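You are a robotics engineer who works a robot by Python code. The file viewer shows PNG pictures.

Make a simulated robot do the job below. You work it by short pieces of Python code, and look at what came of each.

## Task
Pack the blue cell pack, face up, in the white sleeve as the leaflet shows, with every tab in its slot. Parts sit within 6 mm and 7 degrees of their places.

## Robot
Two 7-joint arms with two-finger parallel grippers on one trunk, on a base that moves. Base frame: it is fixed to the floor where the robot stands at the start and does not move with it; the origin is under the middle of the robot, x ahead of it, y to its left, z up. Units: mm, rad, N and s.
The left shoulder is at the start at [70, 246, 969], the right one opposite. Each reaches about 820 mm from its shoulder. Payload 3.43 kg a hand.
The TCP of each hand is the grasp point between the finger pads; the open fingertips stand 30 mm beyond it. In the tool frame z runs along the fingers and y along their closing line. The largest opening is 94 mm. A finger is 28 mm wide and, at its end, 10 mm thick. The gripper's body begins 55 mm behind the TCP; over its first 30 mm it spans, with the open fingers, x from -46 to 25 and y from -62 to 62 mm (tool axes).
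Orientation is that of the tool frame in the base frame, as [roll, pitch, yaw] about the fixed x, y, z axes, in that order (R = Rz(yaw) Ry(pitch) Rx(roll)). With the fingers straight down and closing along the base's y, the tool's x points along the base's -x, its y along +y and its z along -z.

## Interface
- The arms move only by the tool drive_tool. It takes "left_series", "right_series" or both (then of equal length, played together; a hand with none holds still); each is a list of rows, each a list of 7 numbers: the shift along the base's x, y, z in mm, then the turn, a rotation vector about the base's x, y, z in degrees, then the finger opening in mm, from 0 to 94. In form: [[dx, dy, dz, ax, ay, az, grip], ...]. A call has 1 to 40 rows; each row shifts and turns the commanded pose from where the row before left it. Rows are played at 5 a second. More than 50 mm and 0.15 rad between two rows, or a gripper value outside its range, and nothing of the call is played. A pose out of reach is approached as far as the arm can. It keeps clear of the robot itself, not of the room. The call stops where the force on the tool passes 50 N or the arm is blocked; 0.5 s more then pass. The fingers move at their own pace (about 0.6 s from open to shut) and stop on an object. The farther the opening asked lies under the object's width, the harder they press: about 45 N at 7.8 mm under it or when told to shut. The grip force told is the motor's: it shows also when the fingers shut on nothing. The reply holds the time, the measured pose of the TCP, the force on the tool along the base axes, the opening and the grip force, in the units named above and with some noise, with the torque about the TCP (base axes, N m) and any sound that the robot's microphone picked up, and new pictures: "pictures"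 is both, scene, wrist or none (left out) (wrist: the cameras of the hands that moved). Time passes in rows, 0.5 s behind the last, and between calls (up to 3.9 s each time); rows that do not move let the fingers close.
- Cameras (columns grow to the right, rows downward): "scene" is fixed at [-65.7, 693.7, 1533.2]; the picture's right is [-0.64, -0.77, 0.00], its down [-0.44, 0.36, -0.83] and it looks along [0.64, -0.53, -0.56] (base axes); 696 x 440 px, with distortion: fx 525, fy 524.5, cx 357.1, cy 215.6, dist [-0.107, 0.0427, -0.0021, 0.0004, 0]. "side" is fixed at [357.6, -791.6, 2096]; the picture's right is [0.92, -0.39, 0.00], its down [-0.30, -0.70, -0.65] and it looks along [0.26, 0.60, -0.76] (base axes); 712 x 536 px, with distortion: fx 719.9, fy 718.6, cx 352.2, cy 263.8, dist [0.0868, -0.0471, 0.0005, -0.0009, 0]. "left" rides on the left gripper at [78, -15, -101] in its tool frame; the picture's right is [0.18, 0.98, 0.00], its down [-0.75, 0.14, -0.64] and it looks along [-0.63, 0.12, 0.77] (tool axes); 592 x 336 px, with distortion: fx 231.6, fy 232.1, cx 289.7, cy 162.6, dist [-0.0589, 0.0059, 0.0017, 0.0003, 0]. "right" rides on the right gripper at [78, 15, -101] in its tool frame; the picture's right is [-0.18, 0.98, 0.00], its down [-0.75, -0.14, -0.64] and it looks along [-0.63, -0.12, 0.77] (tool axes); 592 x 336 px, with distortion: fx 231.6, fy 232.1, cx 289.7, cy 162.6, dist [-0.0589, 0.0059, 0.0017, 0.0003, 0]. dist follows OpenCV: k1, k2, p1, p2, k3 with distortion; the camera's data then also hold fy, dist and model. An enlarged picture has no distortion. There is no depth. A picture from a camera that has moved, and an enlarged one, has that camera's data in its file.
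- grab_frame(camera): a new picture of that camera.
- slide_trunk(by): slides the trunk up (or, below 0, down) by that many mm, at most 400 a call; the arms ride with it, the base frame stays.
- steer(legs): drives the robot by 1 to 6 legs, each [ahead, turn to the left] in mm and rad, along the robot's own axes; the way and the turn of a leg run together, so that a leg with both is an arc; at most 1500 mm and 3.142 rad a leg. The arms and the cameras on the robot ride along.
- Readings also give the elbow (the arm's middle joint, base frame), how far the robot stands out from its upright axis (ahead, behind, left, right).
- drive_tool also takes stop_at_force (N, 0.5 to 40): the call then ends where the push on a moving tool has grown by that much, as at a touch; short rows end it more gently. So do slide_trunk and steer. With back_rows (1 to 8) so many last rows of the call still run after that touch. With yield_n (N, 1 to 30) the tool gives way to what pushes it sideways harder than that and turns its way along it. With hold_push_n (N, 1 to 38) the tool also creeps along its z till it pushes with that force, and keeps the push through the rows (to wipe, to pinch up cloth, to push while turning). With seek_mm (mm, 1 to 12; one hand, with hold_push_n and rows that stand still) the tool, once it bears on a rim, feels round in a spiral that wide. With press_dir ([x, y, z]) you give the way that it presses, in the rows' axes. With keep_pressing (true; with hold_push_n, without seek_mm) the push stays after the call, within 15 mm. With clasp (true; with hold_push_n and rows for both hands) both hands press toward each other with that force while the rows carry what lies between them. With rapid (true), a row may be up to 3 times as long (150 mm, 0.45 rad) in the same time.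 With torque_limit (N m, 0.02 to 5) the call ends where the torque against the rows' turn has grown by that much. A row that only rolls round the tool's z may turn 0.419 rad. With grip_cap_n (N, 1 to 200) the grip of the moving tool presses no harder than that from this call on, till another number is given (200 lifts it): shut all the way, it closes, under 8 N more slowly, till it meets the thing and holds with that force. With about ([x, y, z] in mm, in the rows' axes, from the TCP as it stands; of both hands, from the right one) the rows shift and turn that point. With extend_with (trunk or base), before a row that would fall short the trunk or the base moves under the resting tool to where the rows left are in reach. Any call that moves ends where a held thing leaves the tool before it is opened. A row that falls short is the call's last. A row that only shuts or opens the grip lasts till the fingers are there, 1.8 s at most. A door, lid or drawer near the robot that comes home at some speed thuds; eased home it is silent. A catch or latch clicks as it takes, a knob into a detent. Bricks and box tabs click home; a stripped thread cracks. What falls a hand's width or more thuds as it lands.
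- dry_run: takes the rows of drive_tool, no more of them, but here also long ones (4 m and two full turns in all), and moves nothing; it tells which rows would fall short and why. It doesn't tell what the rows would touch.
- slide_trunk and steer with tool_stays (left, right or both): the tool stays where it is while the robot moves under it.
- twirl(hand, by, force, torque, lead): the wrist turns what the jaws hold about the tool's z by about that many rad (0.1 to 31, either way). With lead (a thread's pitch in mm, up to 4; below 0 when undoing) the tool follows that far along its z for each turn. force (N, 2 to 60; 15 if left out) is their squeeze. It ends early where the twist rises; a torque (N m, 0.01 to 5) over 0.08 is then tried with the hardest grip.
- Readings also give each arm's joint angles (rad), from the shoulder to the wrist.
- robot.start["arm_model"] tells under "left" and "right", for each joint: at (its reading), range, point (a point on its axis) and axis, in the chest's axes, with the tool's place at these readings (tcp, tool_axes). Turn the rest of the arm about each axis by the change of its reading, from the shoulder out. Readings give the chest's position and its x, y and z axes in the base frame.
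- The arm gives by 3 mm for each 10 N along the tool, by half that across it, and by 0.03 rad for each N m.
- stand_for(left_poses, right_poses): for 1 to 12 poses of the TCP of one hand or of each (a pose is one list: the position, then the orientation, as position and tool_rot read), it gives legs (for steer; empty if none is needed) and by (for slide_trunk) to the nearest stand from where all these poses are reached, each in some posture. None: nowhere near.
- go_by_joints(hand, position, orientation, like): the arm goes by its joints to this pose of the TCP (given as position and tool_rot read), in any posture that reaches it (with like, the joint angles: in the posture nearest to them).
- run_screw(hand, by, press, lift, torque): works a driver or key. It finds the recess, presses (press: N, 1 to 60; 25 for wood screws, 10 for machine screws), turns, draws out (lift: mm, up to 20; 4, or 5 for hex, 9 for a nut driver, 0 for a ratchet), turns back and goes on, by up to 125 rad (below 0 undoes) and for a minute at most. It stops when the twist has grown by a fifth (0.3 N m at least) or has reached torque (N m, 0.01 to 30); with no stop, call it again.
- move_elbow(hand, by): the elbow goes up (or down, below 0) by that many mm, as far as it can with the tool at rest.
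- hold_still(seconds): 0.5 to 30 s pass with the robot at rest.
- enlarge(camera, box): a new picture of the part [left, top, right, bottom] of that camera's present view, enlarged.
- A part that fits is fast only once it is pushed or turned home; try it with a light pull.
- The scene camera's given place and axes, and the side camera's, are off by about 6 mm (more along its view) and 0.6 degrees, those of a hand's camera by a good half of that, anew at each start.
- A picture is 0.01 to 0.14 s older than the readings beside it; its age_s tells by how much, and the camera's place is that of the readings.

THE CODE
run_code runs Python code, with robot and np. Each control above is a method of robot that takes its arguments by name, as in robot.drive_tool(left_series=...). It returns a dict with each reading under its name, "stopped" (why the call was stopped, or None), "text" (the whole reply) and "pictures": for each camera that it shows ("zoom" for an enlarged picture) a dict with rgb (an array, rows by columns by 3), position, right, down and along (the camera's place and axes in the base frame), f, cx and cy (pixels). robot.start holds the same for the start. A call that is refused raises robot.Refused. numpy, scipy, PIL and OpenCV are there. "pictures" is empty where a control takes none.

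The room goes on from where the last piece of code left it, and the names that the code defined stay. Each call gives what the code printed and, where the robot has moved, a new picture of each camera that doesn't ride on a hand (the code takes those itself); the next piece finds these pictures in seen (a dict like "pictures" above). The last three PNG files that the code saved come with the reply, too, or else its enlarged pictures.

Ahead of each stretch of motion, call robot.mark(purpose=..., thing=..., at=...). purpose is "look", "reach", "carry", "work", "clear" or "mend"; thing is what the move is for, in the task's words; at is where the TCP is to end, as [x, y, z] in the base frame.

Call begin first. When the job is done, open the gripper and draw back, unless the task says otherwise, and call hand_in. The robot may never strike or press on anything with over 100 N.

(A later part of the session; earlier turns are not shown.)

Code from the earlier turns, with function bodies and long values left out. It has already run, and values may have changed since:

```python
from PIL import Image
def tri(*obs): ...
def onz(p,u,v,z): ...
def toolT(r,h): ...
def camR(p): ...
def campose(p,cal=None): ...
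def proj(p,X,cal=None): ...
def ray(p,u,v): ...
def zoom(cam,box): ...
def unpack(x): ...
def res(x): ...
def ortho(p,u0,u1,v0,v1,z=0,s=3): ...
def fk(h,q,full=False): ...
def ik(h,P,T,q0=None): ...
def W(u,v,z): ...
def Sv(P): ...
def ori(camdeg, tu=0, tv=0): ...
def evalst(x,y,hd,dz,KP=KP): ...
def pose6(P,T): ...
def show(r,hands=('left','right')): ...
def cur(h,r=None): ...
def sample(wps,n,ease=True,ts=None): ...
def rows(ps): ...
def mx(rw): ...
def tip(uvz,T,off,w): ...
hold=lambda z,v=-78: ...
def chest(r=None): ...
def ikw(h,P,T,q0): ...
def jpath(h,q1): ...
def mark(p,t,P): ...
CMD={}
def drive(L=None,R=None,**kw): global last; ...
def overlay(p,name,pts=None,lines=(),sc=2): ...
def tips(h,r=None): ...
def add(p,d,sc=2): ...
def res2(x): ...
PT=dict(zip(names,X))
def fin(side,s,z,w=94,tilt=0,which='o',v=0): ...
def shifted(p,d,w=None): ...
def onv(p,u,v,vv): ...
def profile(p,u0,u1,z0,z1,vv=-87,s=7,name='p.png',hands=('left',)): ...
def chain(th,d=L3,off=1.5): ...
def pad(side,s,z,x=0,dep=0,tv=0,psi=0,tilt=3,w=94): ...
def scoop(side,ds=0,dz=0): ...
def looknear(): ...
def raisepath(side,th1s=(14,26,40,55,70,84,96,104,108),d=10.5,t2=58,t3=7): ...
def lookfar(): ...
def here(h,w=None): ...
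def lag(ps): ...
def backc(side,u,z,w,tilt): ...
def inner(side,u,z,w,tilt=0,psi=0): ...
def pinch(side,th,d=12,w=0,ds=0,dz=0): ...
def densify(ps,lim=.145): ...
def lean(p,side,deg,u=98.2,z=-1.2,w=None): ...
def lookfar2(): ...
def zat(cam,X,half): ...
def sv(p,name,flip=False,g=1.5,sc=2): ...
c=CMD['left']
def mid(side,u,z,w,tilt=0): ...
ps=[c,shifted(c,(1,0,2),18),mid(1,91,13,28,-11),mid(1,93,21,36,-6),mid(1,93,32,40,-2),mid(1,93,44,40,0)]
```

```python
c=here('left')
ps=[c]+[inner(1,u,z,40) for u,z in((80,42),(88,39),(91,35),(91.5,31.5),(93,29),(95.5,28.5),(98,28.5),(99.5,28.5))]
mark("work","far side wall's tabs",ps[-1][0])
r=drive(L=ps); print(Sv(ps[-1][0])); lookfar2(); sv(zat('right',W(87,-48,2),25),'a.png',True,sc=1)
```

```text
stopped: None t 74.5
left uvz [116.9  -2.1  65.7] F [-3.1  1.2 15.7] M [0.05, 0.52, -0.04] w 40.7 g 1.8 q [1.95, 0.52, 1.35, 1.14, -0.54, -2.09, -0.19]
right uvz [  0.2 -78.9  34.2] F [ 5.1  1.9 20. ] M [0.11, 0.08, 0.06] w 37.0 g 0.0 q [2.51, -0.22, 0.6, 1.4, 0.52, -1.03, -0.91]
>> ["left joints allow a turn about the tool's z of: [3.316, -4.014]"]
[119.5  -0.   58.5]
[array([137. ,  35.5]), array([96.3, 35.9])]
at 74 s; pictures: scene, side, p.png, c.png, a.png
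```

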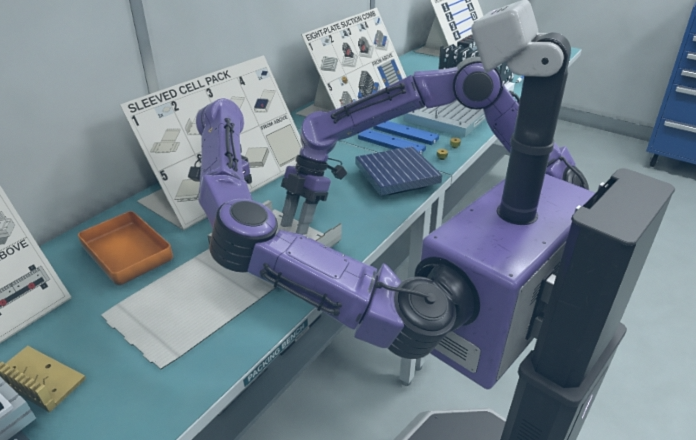

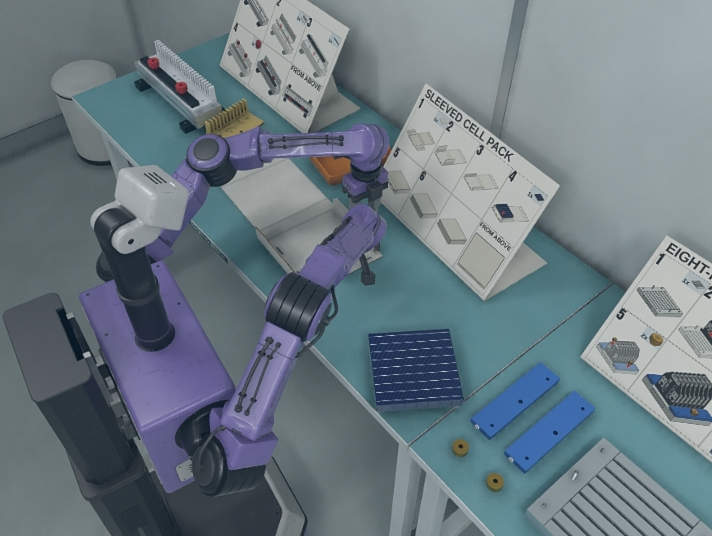

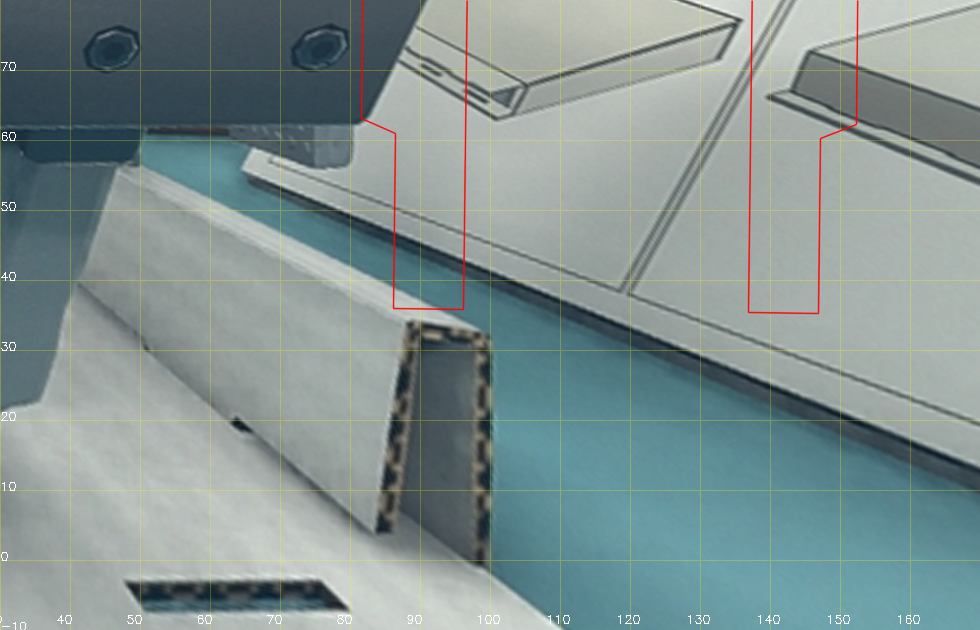

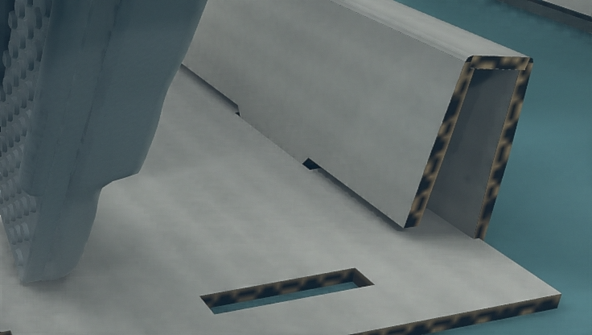

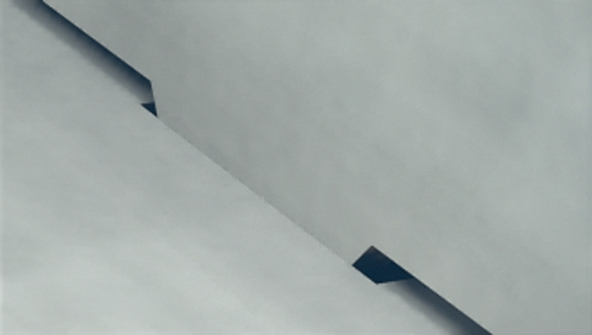

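```python
b=zat('right',W(90,-80,15),48); profile(b,70,110,-6,40,vv=-88,s=16,name='q.png')
c=CMD['left']
ps=[c]+[shifted(c,(du,0,dz)) for du,dz in((.3,-2.5),(.5,-5),(.5,-7))]
mark("work","far side wall's tabs",ps[-1][0])
r=drive(L=ps); print(Sv(ps[-1][0]))
b=zat('right',W(90,-80,15),48); profile(b,70,110,-6,40,vv=-88,s=16); sv(zat('right',W(87,-48,2),25),'a.png',True,sc=1)
```

```text
stopped: None t 75.3
left uvz [118.1  -0.4  65.2] F [-3.2  1.3 27.4] M [0.1, 0.73, 0.04] w 40.6 g 1.8 q [1.94, 0.51, 1.35, 1.13, -0.55, -2.09, -0.2]
right uvz [  0.1 -79.   34.2] F [ 5.5  2.9 17.8] M [0.07, 0.04, 0.02] w 36.9 g 0.0 q [2.5, -0.22, 0.6, 1.4, 0.52, -1.03, -0.91]
>> ["left joints allow a turn about the tool's z of: [3.316, -4.014]"]
[120.   -0.   51.5]
at 75 s; pictures: scene, side, q.png, p.png, a.png
```

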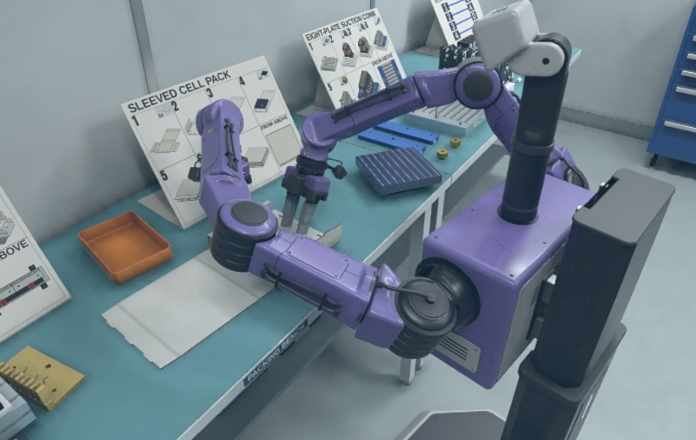

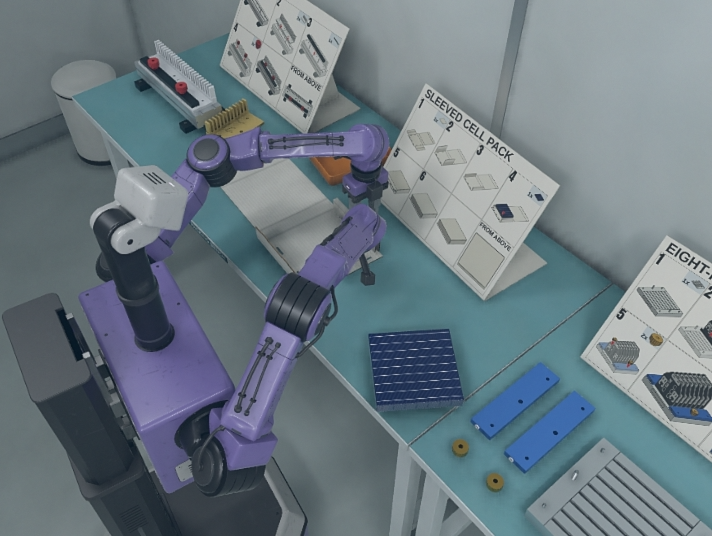

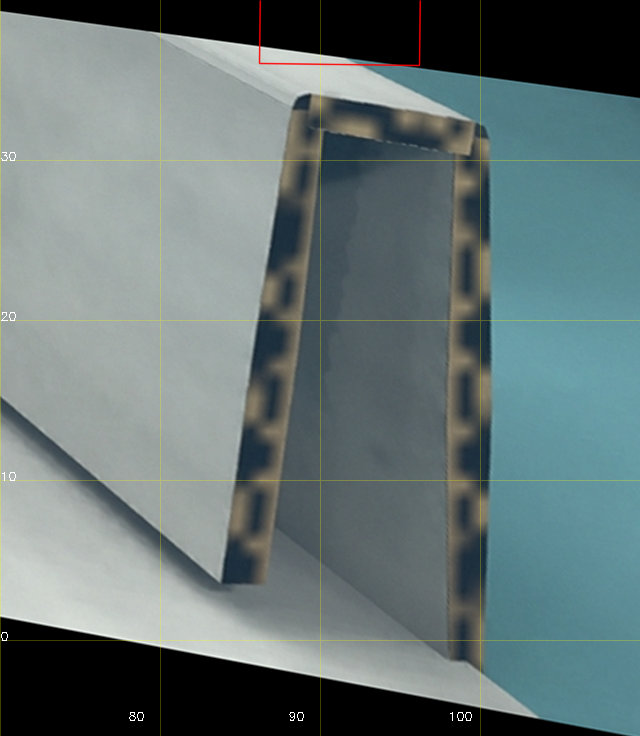

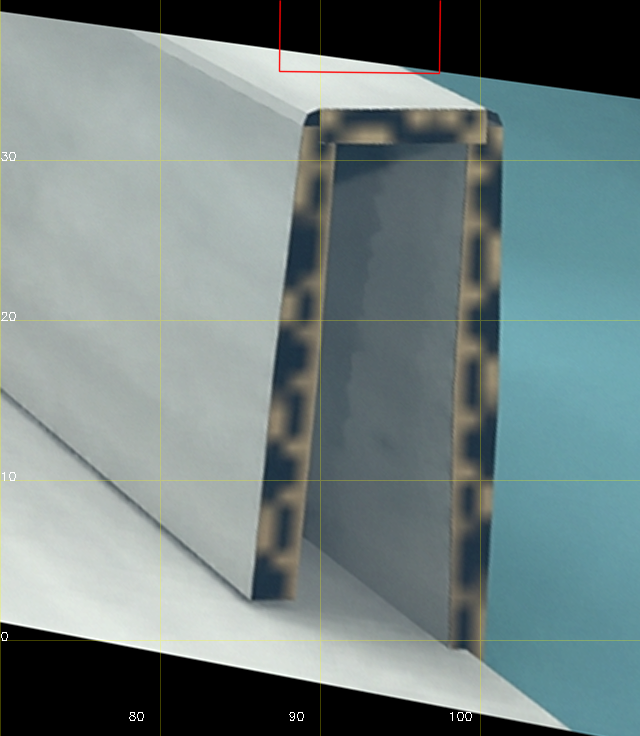

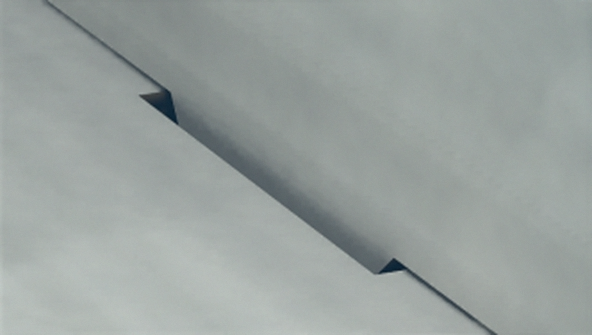

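```python
c=CMD['left']
tg=pinch(-1,(53,33,4),8,26,.8,0)
ps=sample([c,shifted(c,(-8,0,35)),mid(-1,40,88,34),mid(-1,112,88,30),shifted(tg,(0,0,30),28),tg],18)
TWN=[((42,39,7),0,0),((30,46,12),0,-.5),((17,48,24),0,-1.5),((6,44,42),0,-2.5),((0,36,62),0,-3),((0,29,80),.3,-3.8),((0,23,96),.8,-4.8),((0,20,110),1.3,-5.5)]
tw=[pinch(-1,th,8,0,.8+ds,dz) for th,ds,dz in TWN]
print(mx(rows(ps)),robot.dry_run(left_series=rows(ps+tw))['text'])
mark("reach","near side flap of the white sleeve",tg[0])
r=drive(L=ps); print(Sv(tg[0])); looknear()
b=zat('right',W(90,-80,15),48); profile(b,70,110,-6,40,vv=-88,s=12,name='c.png')
```

```text
(np.float64(29.4), np.float64(0.0)) every row is in reach
stopped: None t 79.6
left uvz [-120.6   -0.7   71.9] F [ 0.1  0.2 -0.3] M [0.04, 0.01, -0.01] w 27.5 g 0.1 q [2.28, 1.01, 1.31, 2.2, -0.41, -2.0, 0.32]
right uvz [  0.3 -78.9  34.1] F [-1.5  1.  19.4] M [0.05, 0.13, -0.04] w 36.9 g 0.0 q [2.51, -0.22, 0.6, 1.4, 0.52, -1.03, -0.9]
>> ["left joints allow a turn about the tool's z of: [4.014, -3.142]"]
[-120.7   -0.    74.5]
[array([-106.8,   41.9]), array([-134.3,   41.9])]
at 80 s; pictures: scene, side, p.png, a.png, c.png
```

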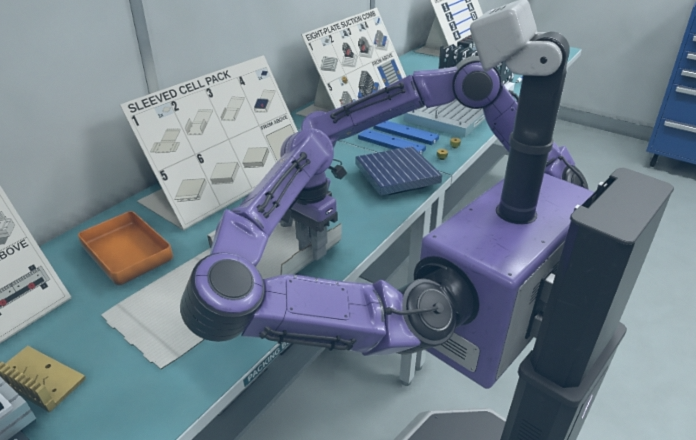

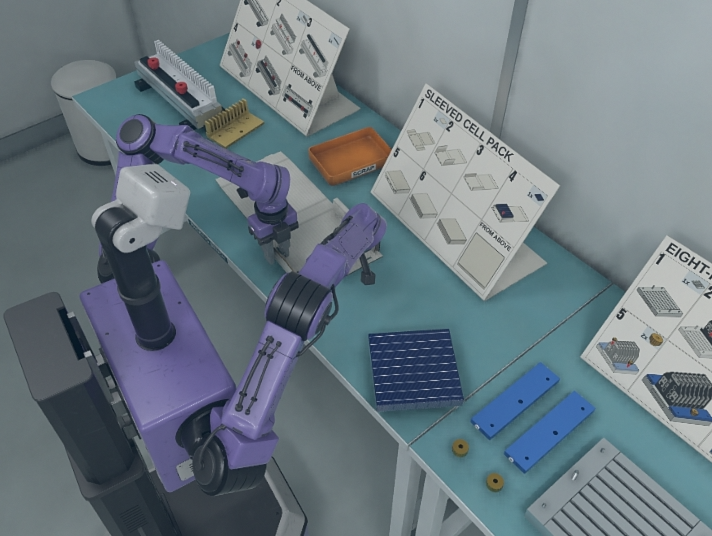

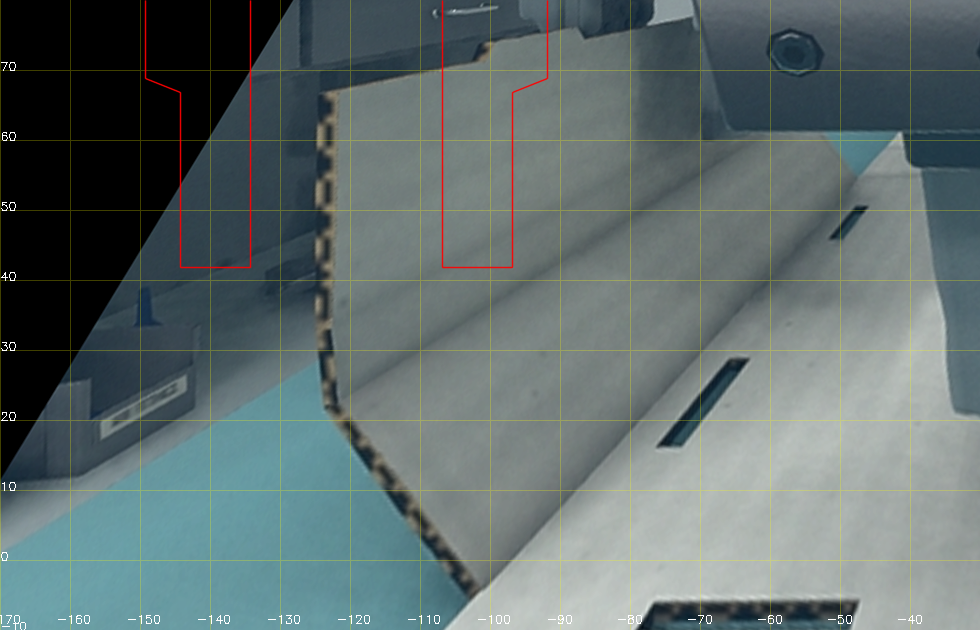

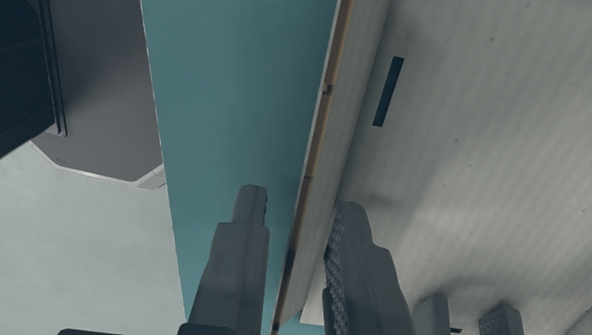

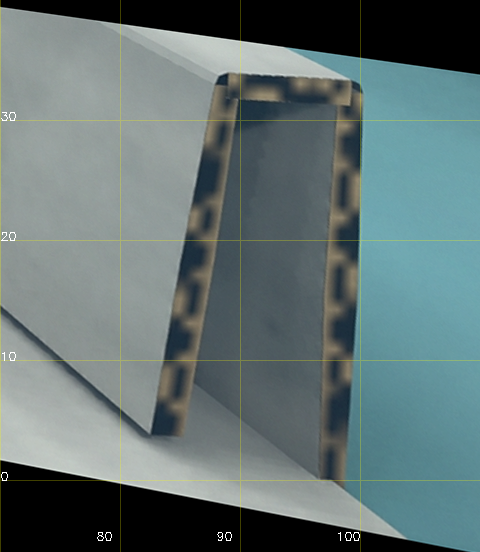

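```python
c=here('left'); tg=pinch(-1,(53,33,4),8,0,.8,0)
ps=densify([c,(tg[0],tg[1],8),tg]+tw)
mark("work","near side flap of the white sleeve",ps[-1][0])
r=drive(L=ps); print(Sv(ps[-1][0])); looknear()
```

```text
stopped: None t 82.8
left uvz [-119.5   -0.8   32.9] F [ 2.2  1.4 14.3] M [-0.04, 0.16, 0.27] w 1.5 g 45.0 q [2.12, 0.8, 1.08, 1.83, 0.18, -2.27, 0.25]
right uvz [  0.2 -78.9  34.1] F [ 1.6  0.4 18.5] M [0.05, 0.09, -0.01] w 36.9 g 0.0 q [2.51, -0.22, 0.6, 1.4, 0.52, -1.03, -0.9]
>> ["left joints allow a turn about the tool's z of: [4.014, -3.84]"]
[-120.4    0.    26.1]
[array([-138.3,    9.4]), array([-139.5,   10.4])]
at 83 s; pictures: scene, side, p.png, c.png, a.png
```

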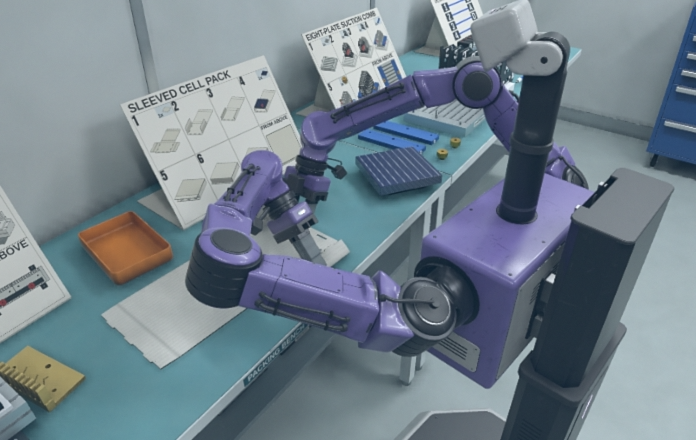

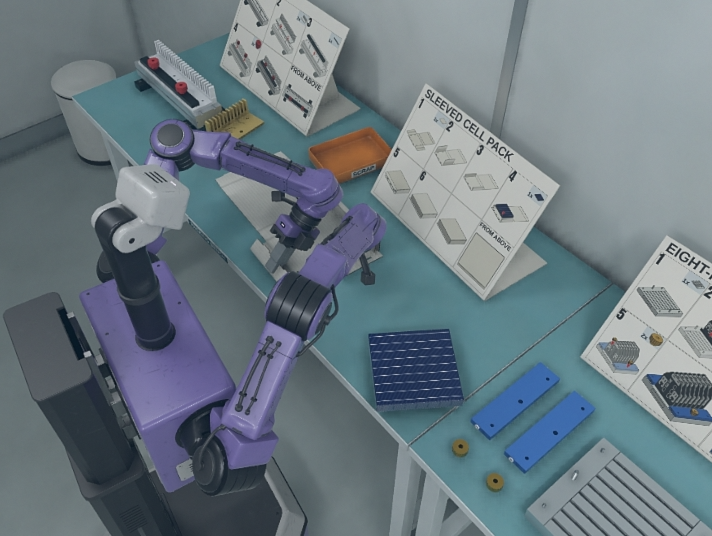

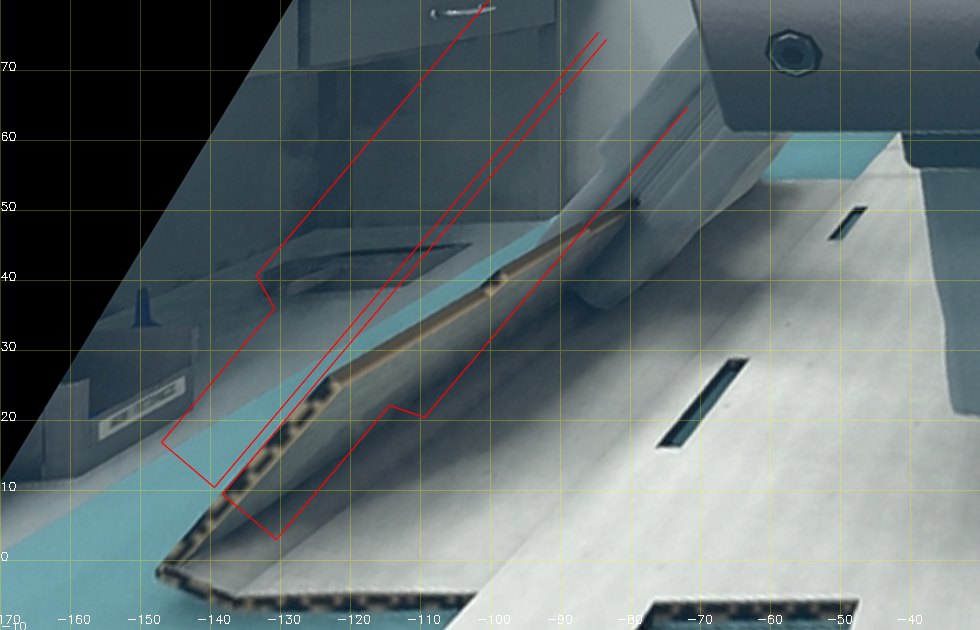

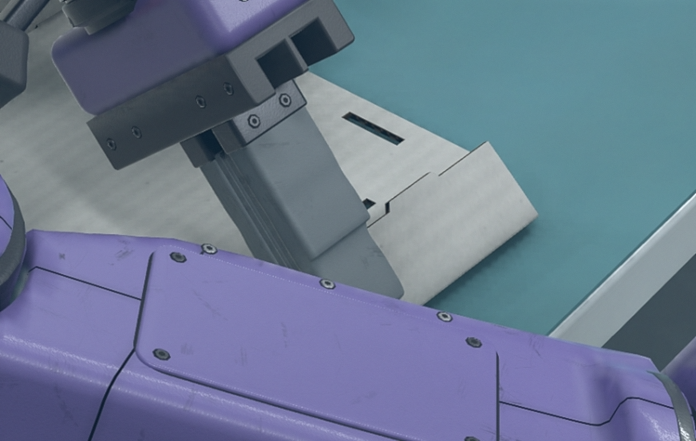

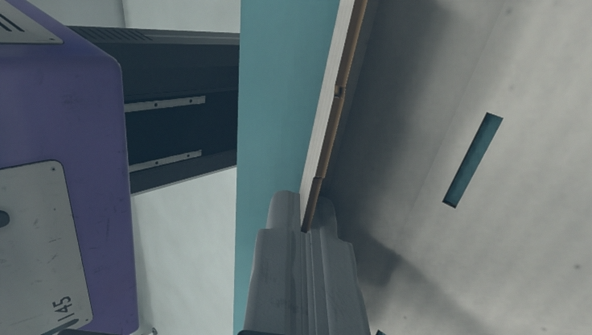

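```python
c=CMD['left']
UPN=[(42,16,8,-33),(44,24,18,-25),(46,25,30,-17),(47,21,42,-9),(47,14,54,-2),(41,9,60,2),(32,9,60,3),(25,13,60,5),(16,20,60,8),(5,24.5,60,11),(-4,25,58,13),(-9.5,24.5,54,14)]
ps=[c]+[fin(-1,s+.8,z,w,t) for s,z,w,t in UPN]
print(mx(rows(ps)),robot.dry_run(left_series=rows(ps))['text'])
mark("work","near side wall of the white sleeve",ps[-1][0])
r=drive(L=ps); print(Sv(ps[-1][0]))
def looknear():
    print([Sv(t)[[0,2]] for t in tips('left')[:2]])
    b=zoom('right',[340,30,560,200]); profile(b,-130,-30,-10,60,vv=-90,s=9)
    sv(zat('right',W(-85,-65,12),60),'c.png',True,sc=1.5,g=1.2)
looknear()
```

```text
(np.float64(13.0), np.float64(0.14)) every row is in reach
stopped: None t 85.8
left uvz [-71.3   1.2  61.5] F [-0.2 -0.4  0.7] M [0.0, 0.05, -0.01] w 54.0 g 0.1 q [2.2, 1.03, 1.33, 2.22, -0.76, -1.87, 0.25]
right uvz [  0.3 -78.9  34.1] F [-0.1  1.5 20.7] M [0.05, 0.08, -0.03] w 36.9 g 0.1 q [2.51, -0.22, 0.6, 1.4, 0.52, -1.03, -0.9]
>> ["left joints allow a turn about the tool's z of: [3.84, -3.142]"]
[-71.3  -0.   60.1]
[array([-37.9,  38.7]), array([-90.3,  25.9])]
at 86 s; pictures: scene, side, p.png, c.png
```

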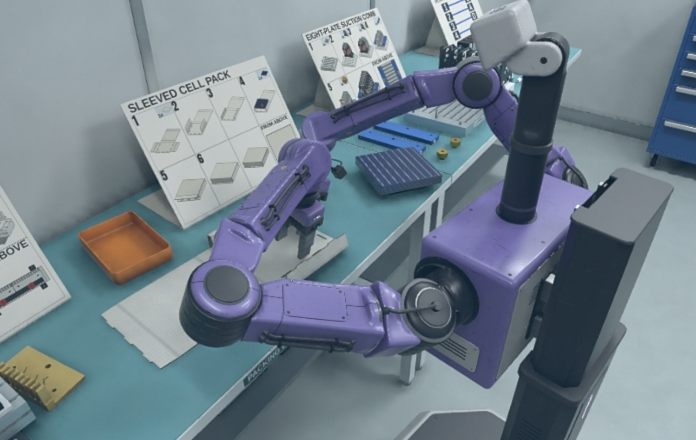

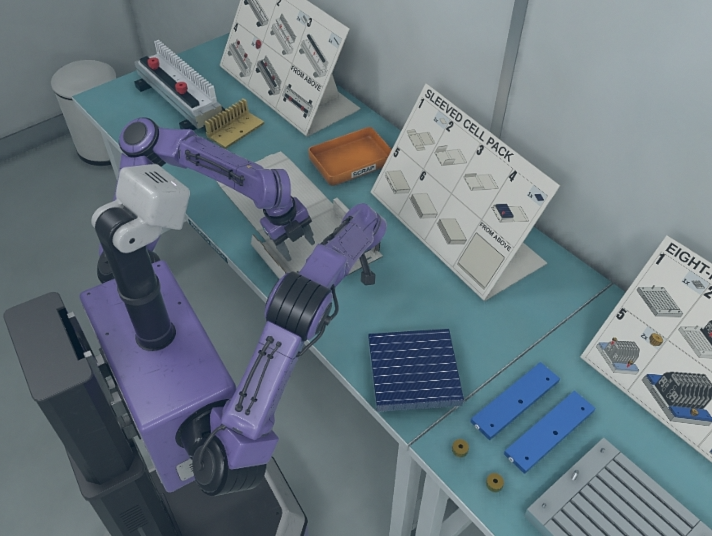

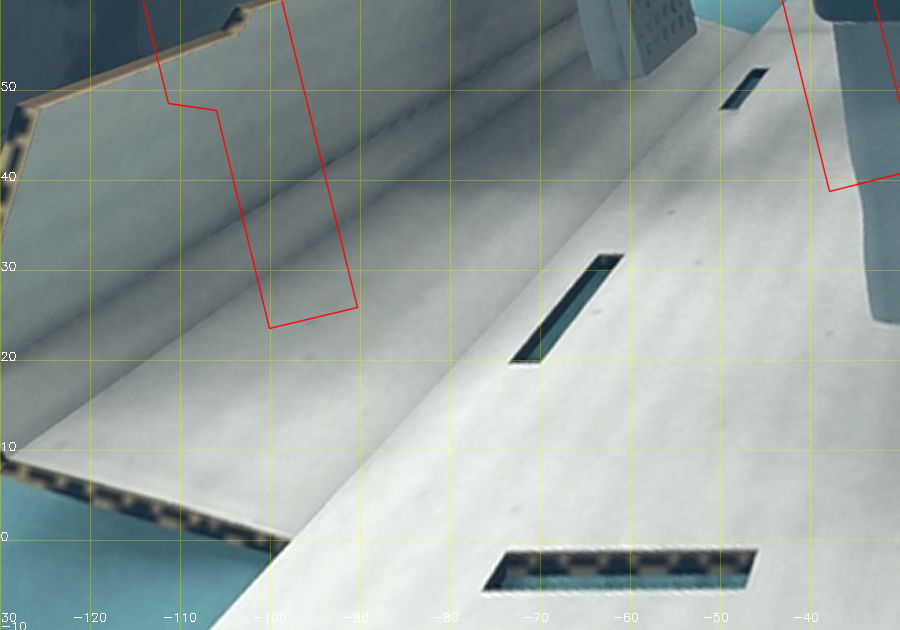

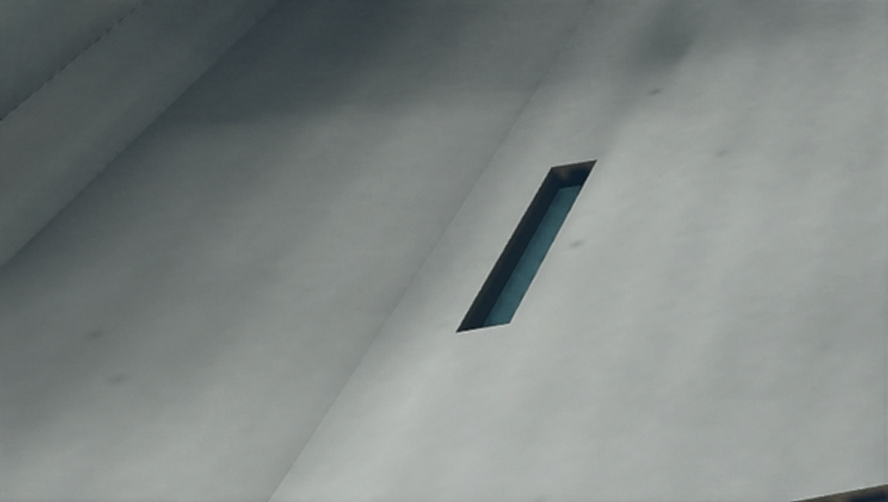

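```python
b=zoom('right',[370,20,592,240]); profile(b,-170,-30,-10,80,vv=-90)
c_=zoom('scene',[270,215,365,290]); Image.fromarray(c_['rgb']).save('c.png')
a=zoom('left',[100,0,500,230]); overlay(a,'a.png',[PT[k] for k in PT if k[0]=='b'])
```

```text
at 86 s; pictures: p.png, c.png, a.png
```

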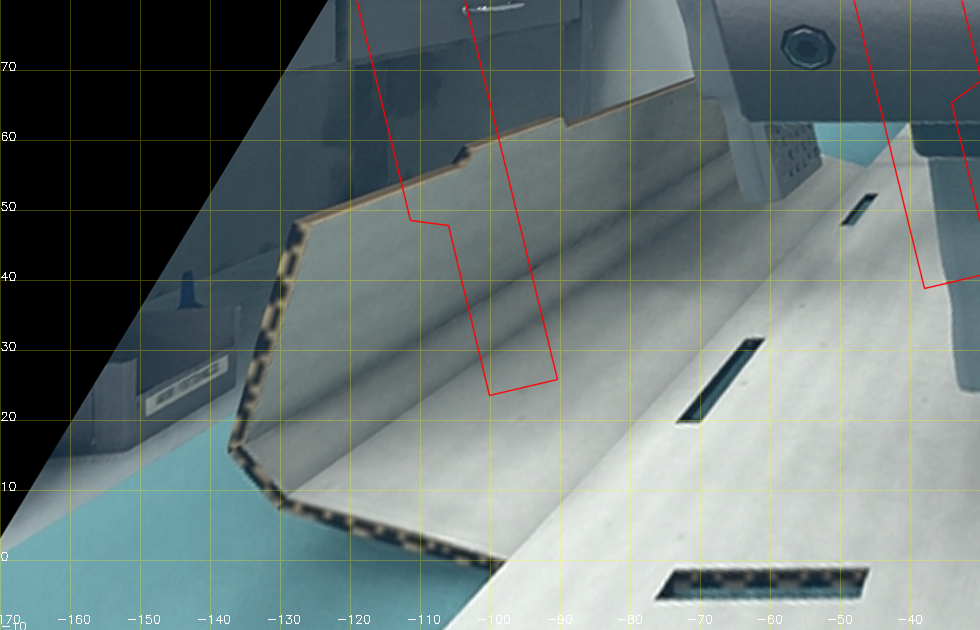

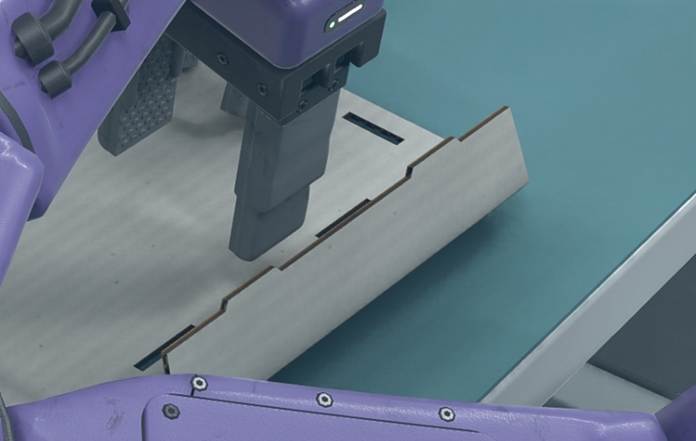

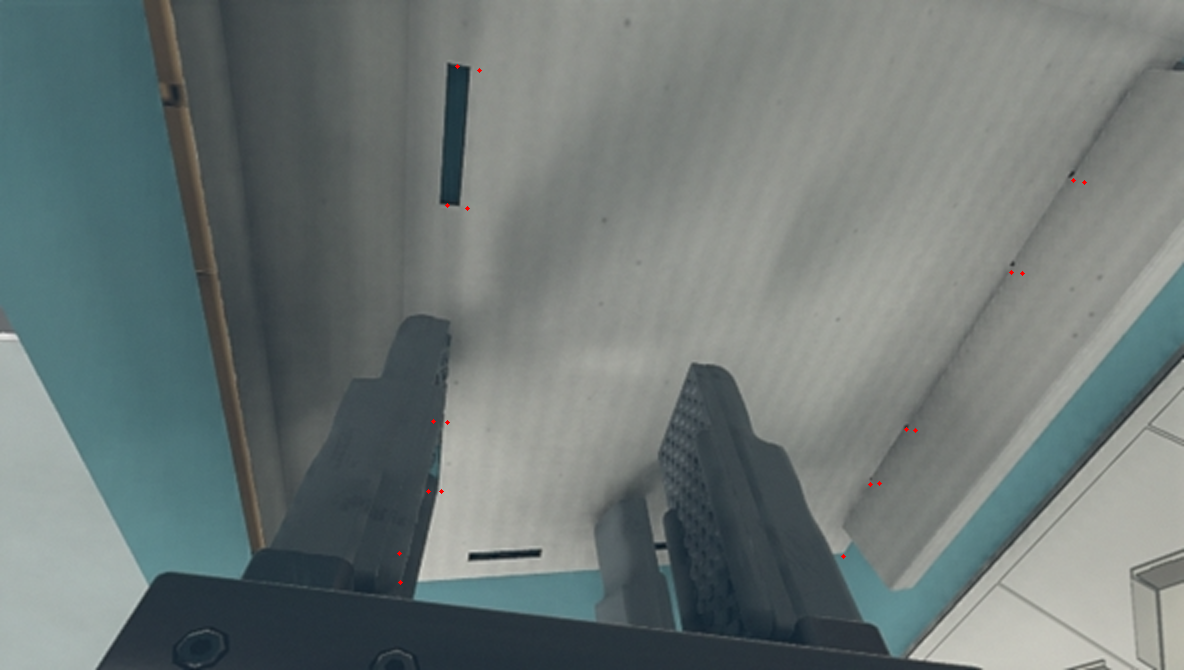

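```python
c=here('left'); DS=1.5
ps=sample([c,fin(-1,-4,58,58,8),fin(-1,22,64,60,4),fin(-1,47,54,60,2),fin(-1,47.5,25,60,2),fin(-1,46,4,60,2)],12)
ps+=[fin(-1,s+DS,z,w,t) for s,z,w,t in((40.5,4,60,2),(37,8.5,60,3),(33,13,60,4),(28,15.5,60,5),(22,17.5,60,6))]
print(mx(rows(ps)),robot.dry_run(left_series=rows(ps))['text'])
mark("mend","near side wall of the white sleeve",ps[-1][0])
r=drive(L=ps); print(Sv(ps[-1][0]))
b=zoom('right',[370,20,592,240]); profile(b,-170,-30,-10,80,vv=-90)
c_=zoom('scene',[270,215,365,290]); Image.fromarray(c_['rgb']).save('c.png')
```

```text
(np.float64(17.4), np.float64(0.045)) every row is in reach
stopped: None t 89.8
left uvz [-99.3  -1.5  51. ] F [-8.   0.4  3.8] M [0.03, 0.3, 0.02] w 60.8 g 3.9 q [2.22, 1.01, 1.3, 2.22, -0.61, -1.92, 0.28]
right uvz [  0.2 -78.9  34.2] F [ 2.2  0.8 18.8] M [0.03, 0.1, -0.02] w 36.9 g 0.1 q [2.51, -0.22, 0.6, 1.4, 0.52, -1.03, -0.9]
>> ["left joints allow a turn about the tool's z of: [4.014, -3.316]"]
[-95.7   0.   50.5]
at 90 s; pictures: scene, side, p.png, c.png
```

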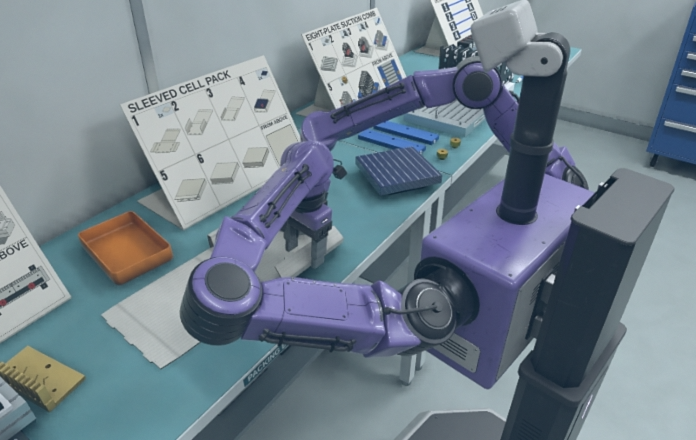

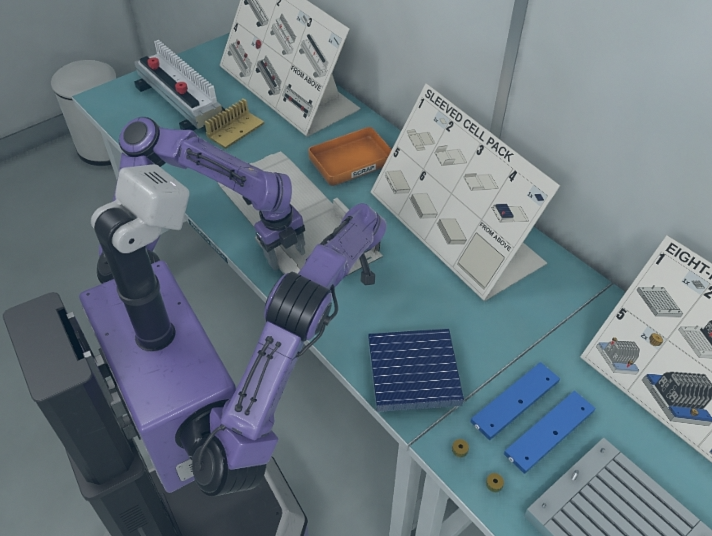

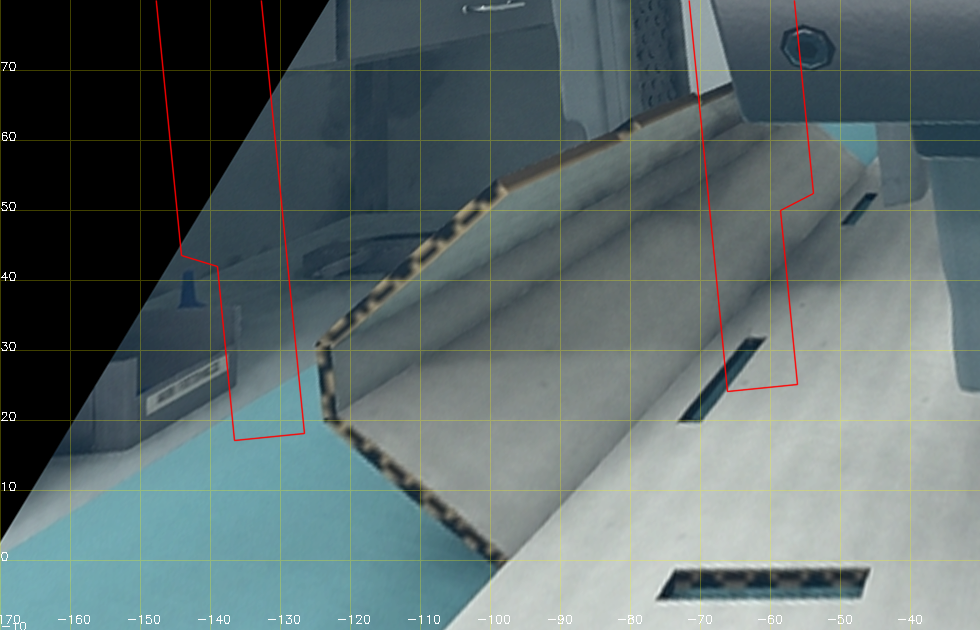

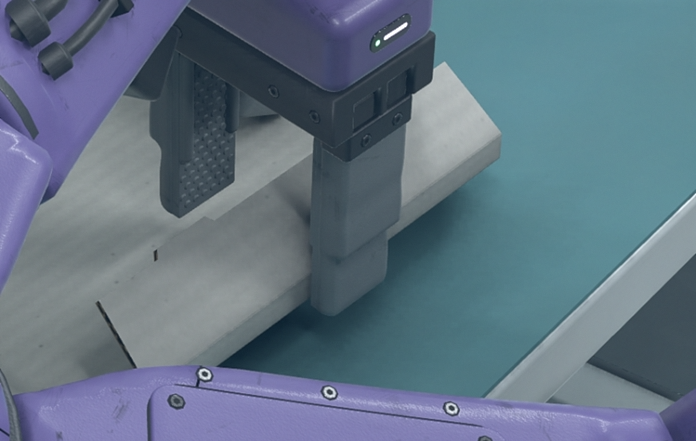

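```python
c=CMD['left']
ps=[c]+[fin(-1,s+DS,z,w,t) for s,z,w,t in((18,17.3,60,9),(13,17.5,60,11),(6,19.5,60,13),(-1,22.5,59,14),(-7,24,57,14),(-11,24.2,54,14))]
mark("work","near side wall of the white sleeve",ps[-1][0])
r=drive(L=ps); print(Sv(ps[-1][0])); looknear()
```

```text
stopped: None t 91.3
left uvz [-74.5  -1.4  58.2] F [-7.9 -1.3 -1.7] M [-0.07, 0.26, 0.03] w 54.3 g 4.0 q [2.18, 1.03, 1.35, 2.22, -0.76, -1.88, 0.27]
right uvz [  0.3 -78.9  34.1] F [ 2.2  0.1 20.9] M [0.02, 0.08, -0.05] w 36.9 g 0.0 q [2.51, -0.22, 0.6, 1.4, 0.52, -1.03, -0.91]
>> ["left joints allow a turn about the tool's z of: [3.84, -3.142]"]
[-70.5  -0.   59.8]
[array([-41.2,  35.3]), array([-94. ,  22.7])]
at 91 s; pictures: scene, side, p.png, c.png
```

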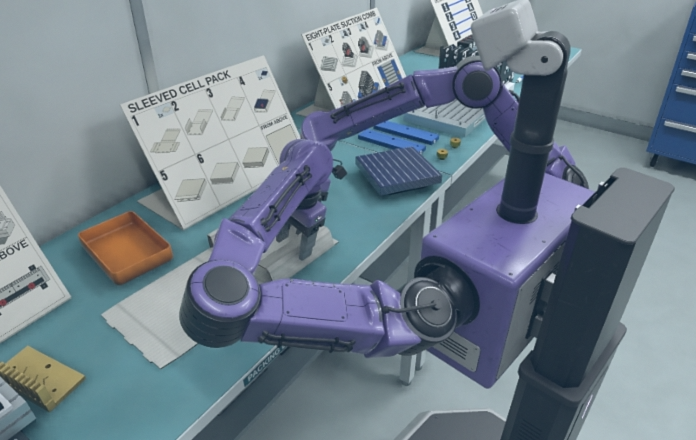

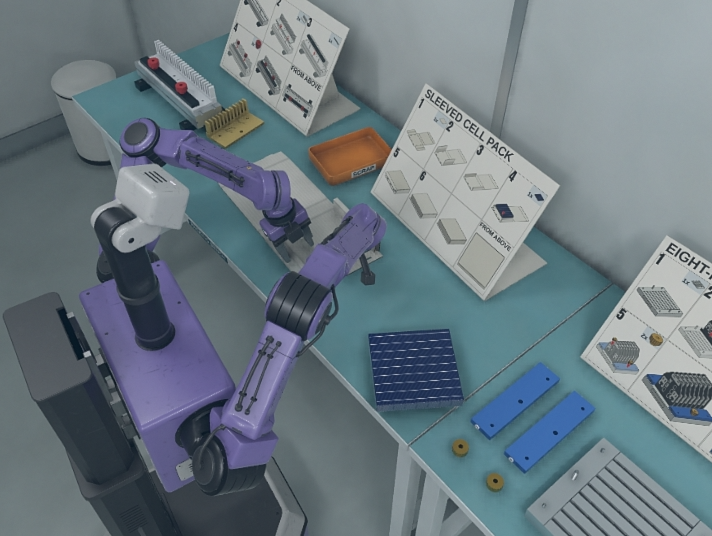

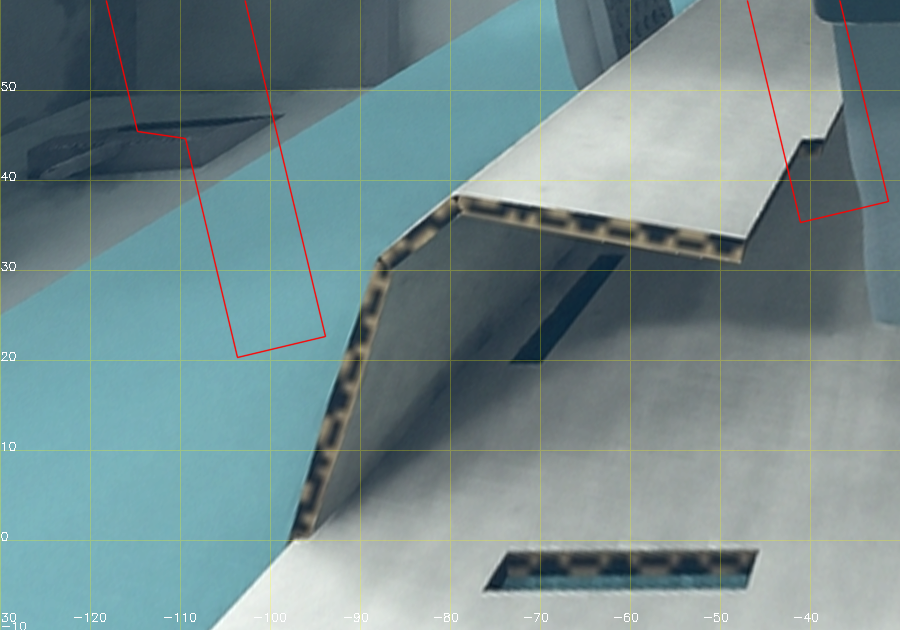

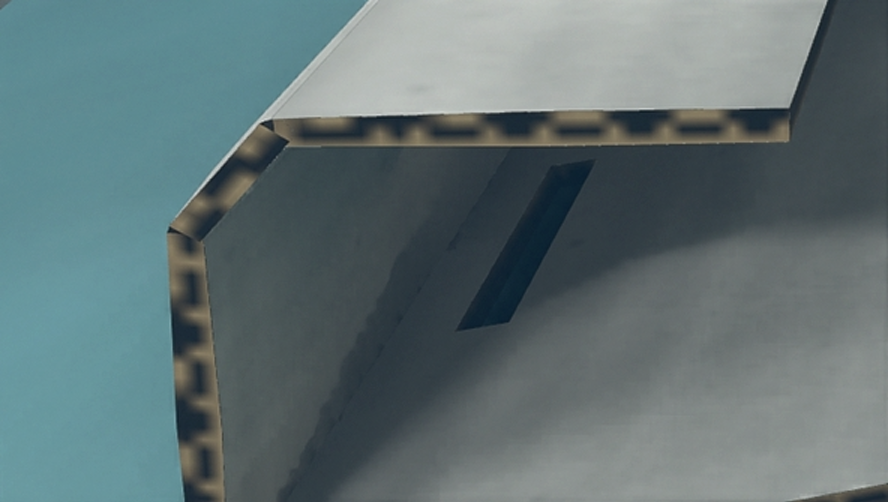

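```python
c=CMD['left']
RN=[(-12.5,27,54,19),(-12.5,27,45,19),(-12,27,37.5,19),(-8.5,22,37.5,14),(-5,17,37.5,10.5),(-3,14,34,9),(-1.5,12,30,7.5),(-.5,10.8,25.5,6),(0.3,10.3,21,5.5),(.8,10.4,17,5),(1,10.6,13,5)]
ps=lag([c]+[fin(-1,s+DS,z,w,t) for s,z,w,t in RN])
print(mx(rows(ps)),robot.dry_run(left_series=rows(ps))['text'])
mark("work","near side wall's tabs",ps[-1][0])
r=drive(L=ps); print(Sv(ps[-1][0])); looknear(); sv(zat('right',W(-88,-48,2),30),'a.png',True,sc=1)
```

```text
(np.float64(5.9), np.float64(0.087)) every row is in reach
stopped: None t 94.3
left uvz [-98.   -0.5  41.4] F [2.4 0.5 3.3] M [0.0, -0.08, -0.02] w 13.7 g 3.6 q [2.19, 1.02, 1.29, 2.23, -0.64, -1.89, 0.27]
right uvz [  0.4 -79.   34.1] F [-0.7 -0.1 19.7] M [0.03, 0.14, -0.07] w 36.9 g 0.1 q [2.51, -0.22, 0.6, 1.4, 0.52, -1.03, -0.9]
>> ["left joints allow a turn about the tool's z of: [4.014, -3.316]"]
[-97.5   0.   41.1]
[array([-88.5,  12.2]), array([-102.1,   10.9])]
at 94 s; pictures: scene, side, p.png, c.png, a.png
```

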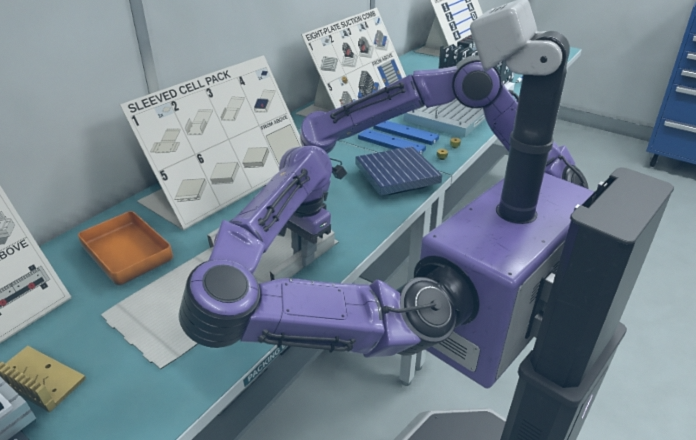

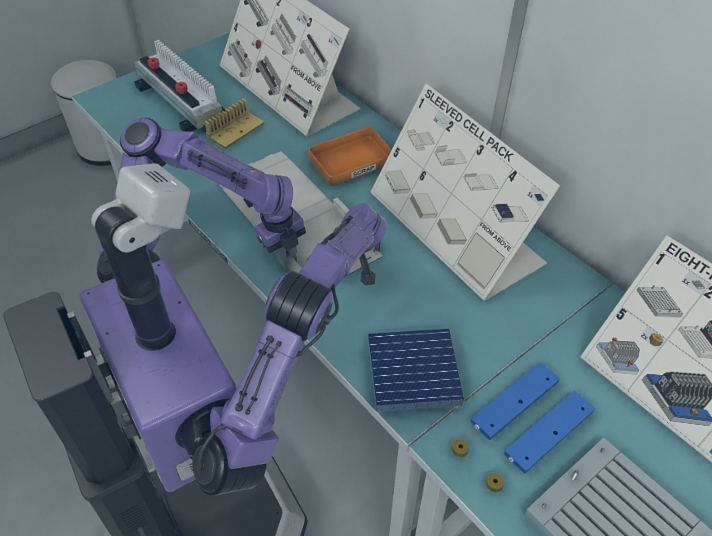

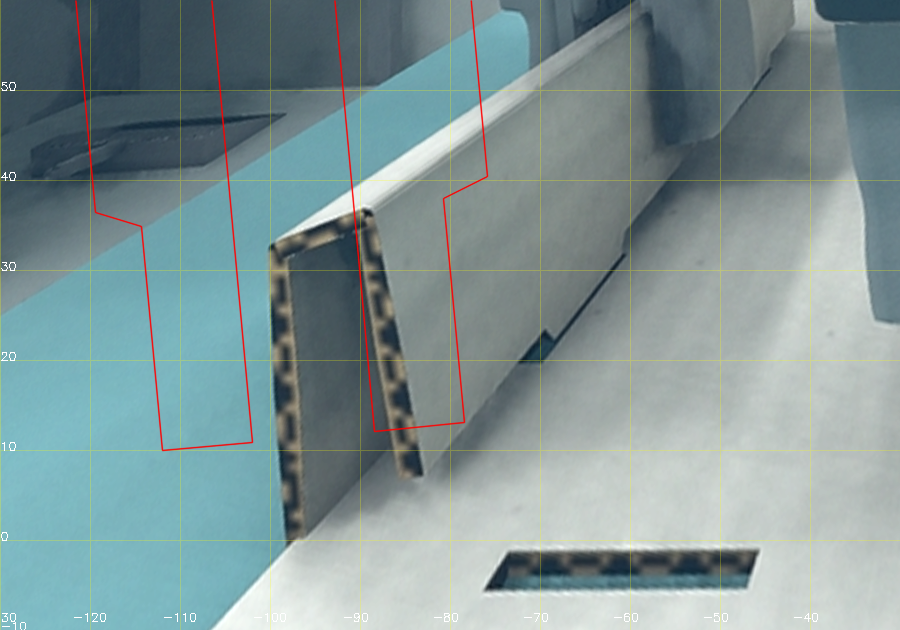

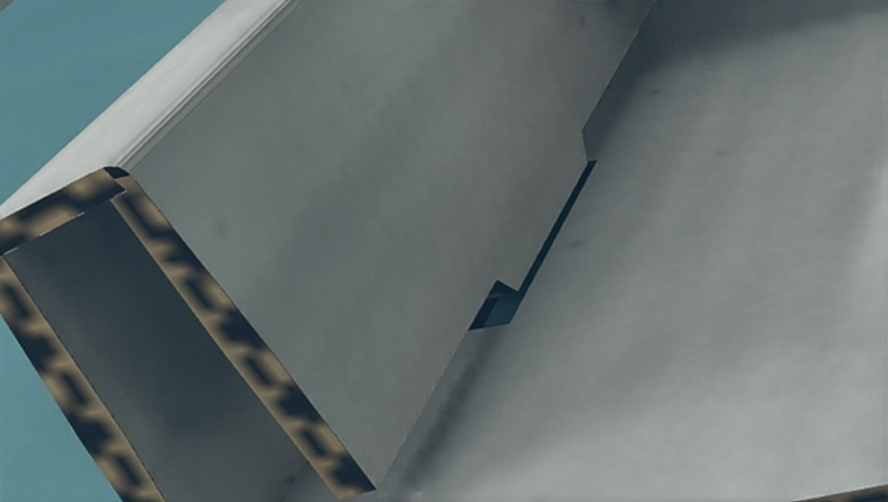

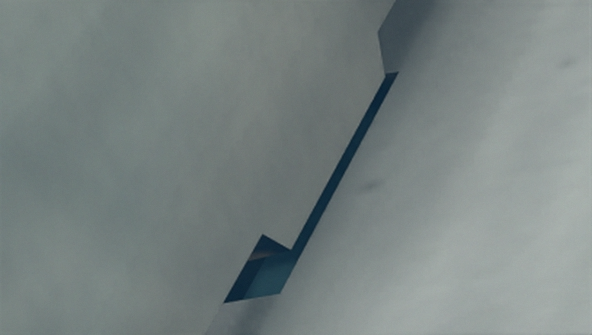

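```python
c0=CMD['left']
ps=[c0,shifted(c0,(0,0,-1.2),13)]+[shifted(lean(c0,-1,a,u=99.7,w=10),(du,0,-2)) for a,du in((-1,0),(-3.5,-.3),(-6,-.6),(-8,-.9),(-10,-1.2))]
mark("work","near side wall's tabs",ps[-1][0])
r=drive(L=ps); print(Sv(ps[-1][0])); looknear(); sv(zat('right',W(-88,-48,2),30),'a.png',True,sc=1)
```

```text
stopped: None t 95.9
left uvz [-91.   -1.   40.2] F [0.3 0.  8.1] M [-0.02, -0.11, 0.03] w 12.1 g 13.3 q [2.16, 0.96, 1.28, 2.09, -0.46, -1.98, 0.24]
right uvz [  0.3 -78.9  34.1] F [ 1.4  1.4 18.9] M [0.0, 0.11, -0.05] w 36.9 g 0.0 q [2.51, -0.22, 0.6, 1.4, 0.52, -1.03, -0.9]
>> ["left joints allow a turn about the tool's z of: [4.014, -3.665]"]
[-91.4   0.   38. ]
[array([-87.6,   9.9]), array([-99.7,  10.9])]
at 96 s; pictures: scene, side, p.png, c.png, a.png
```

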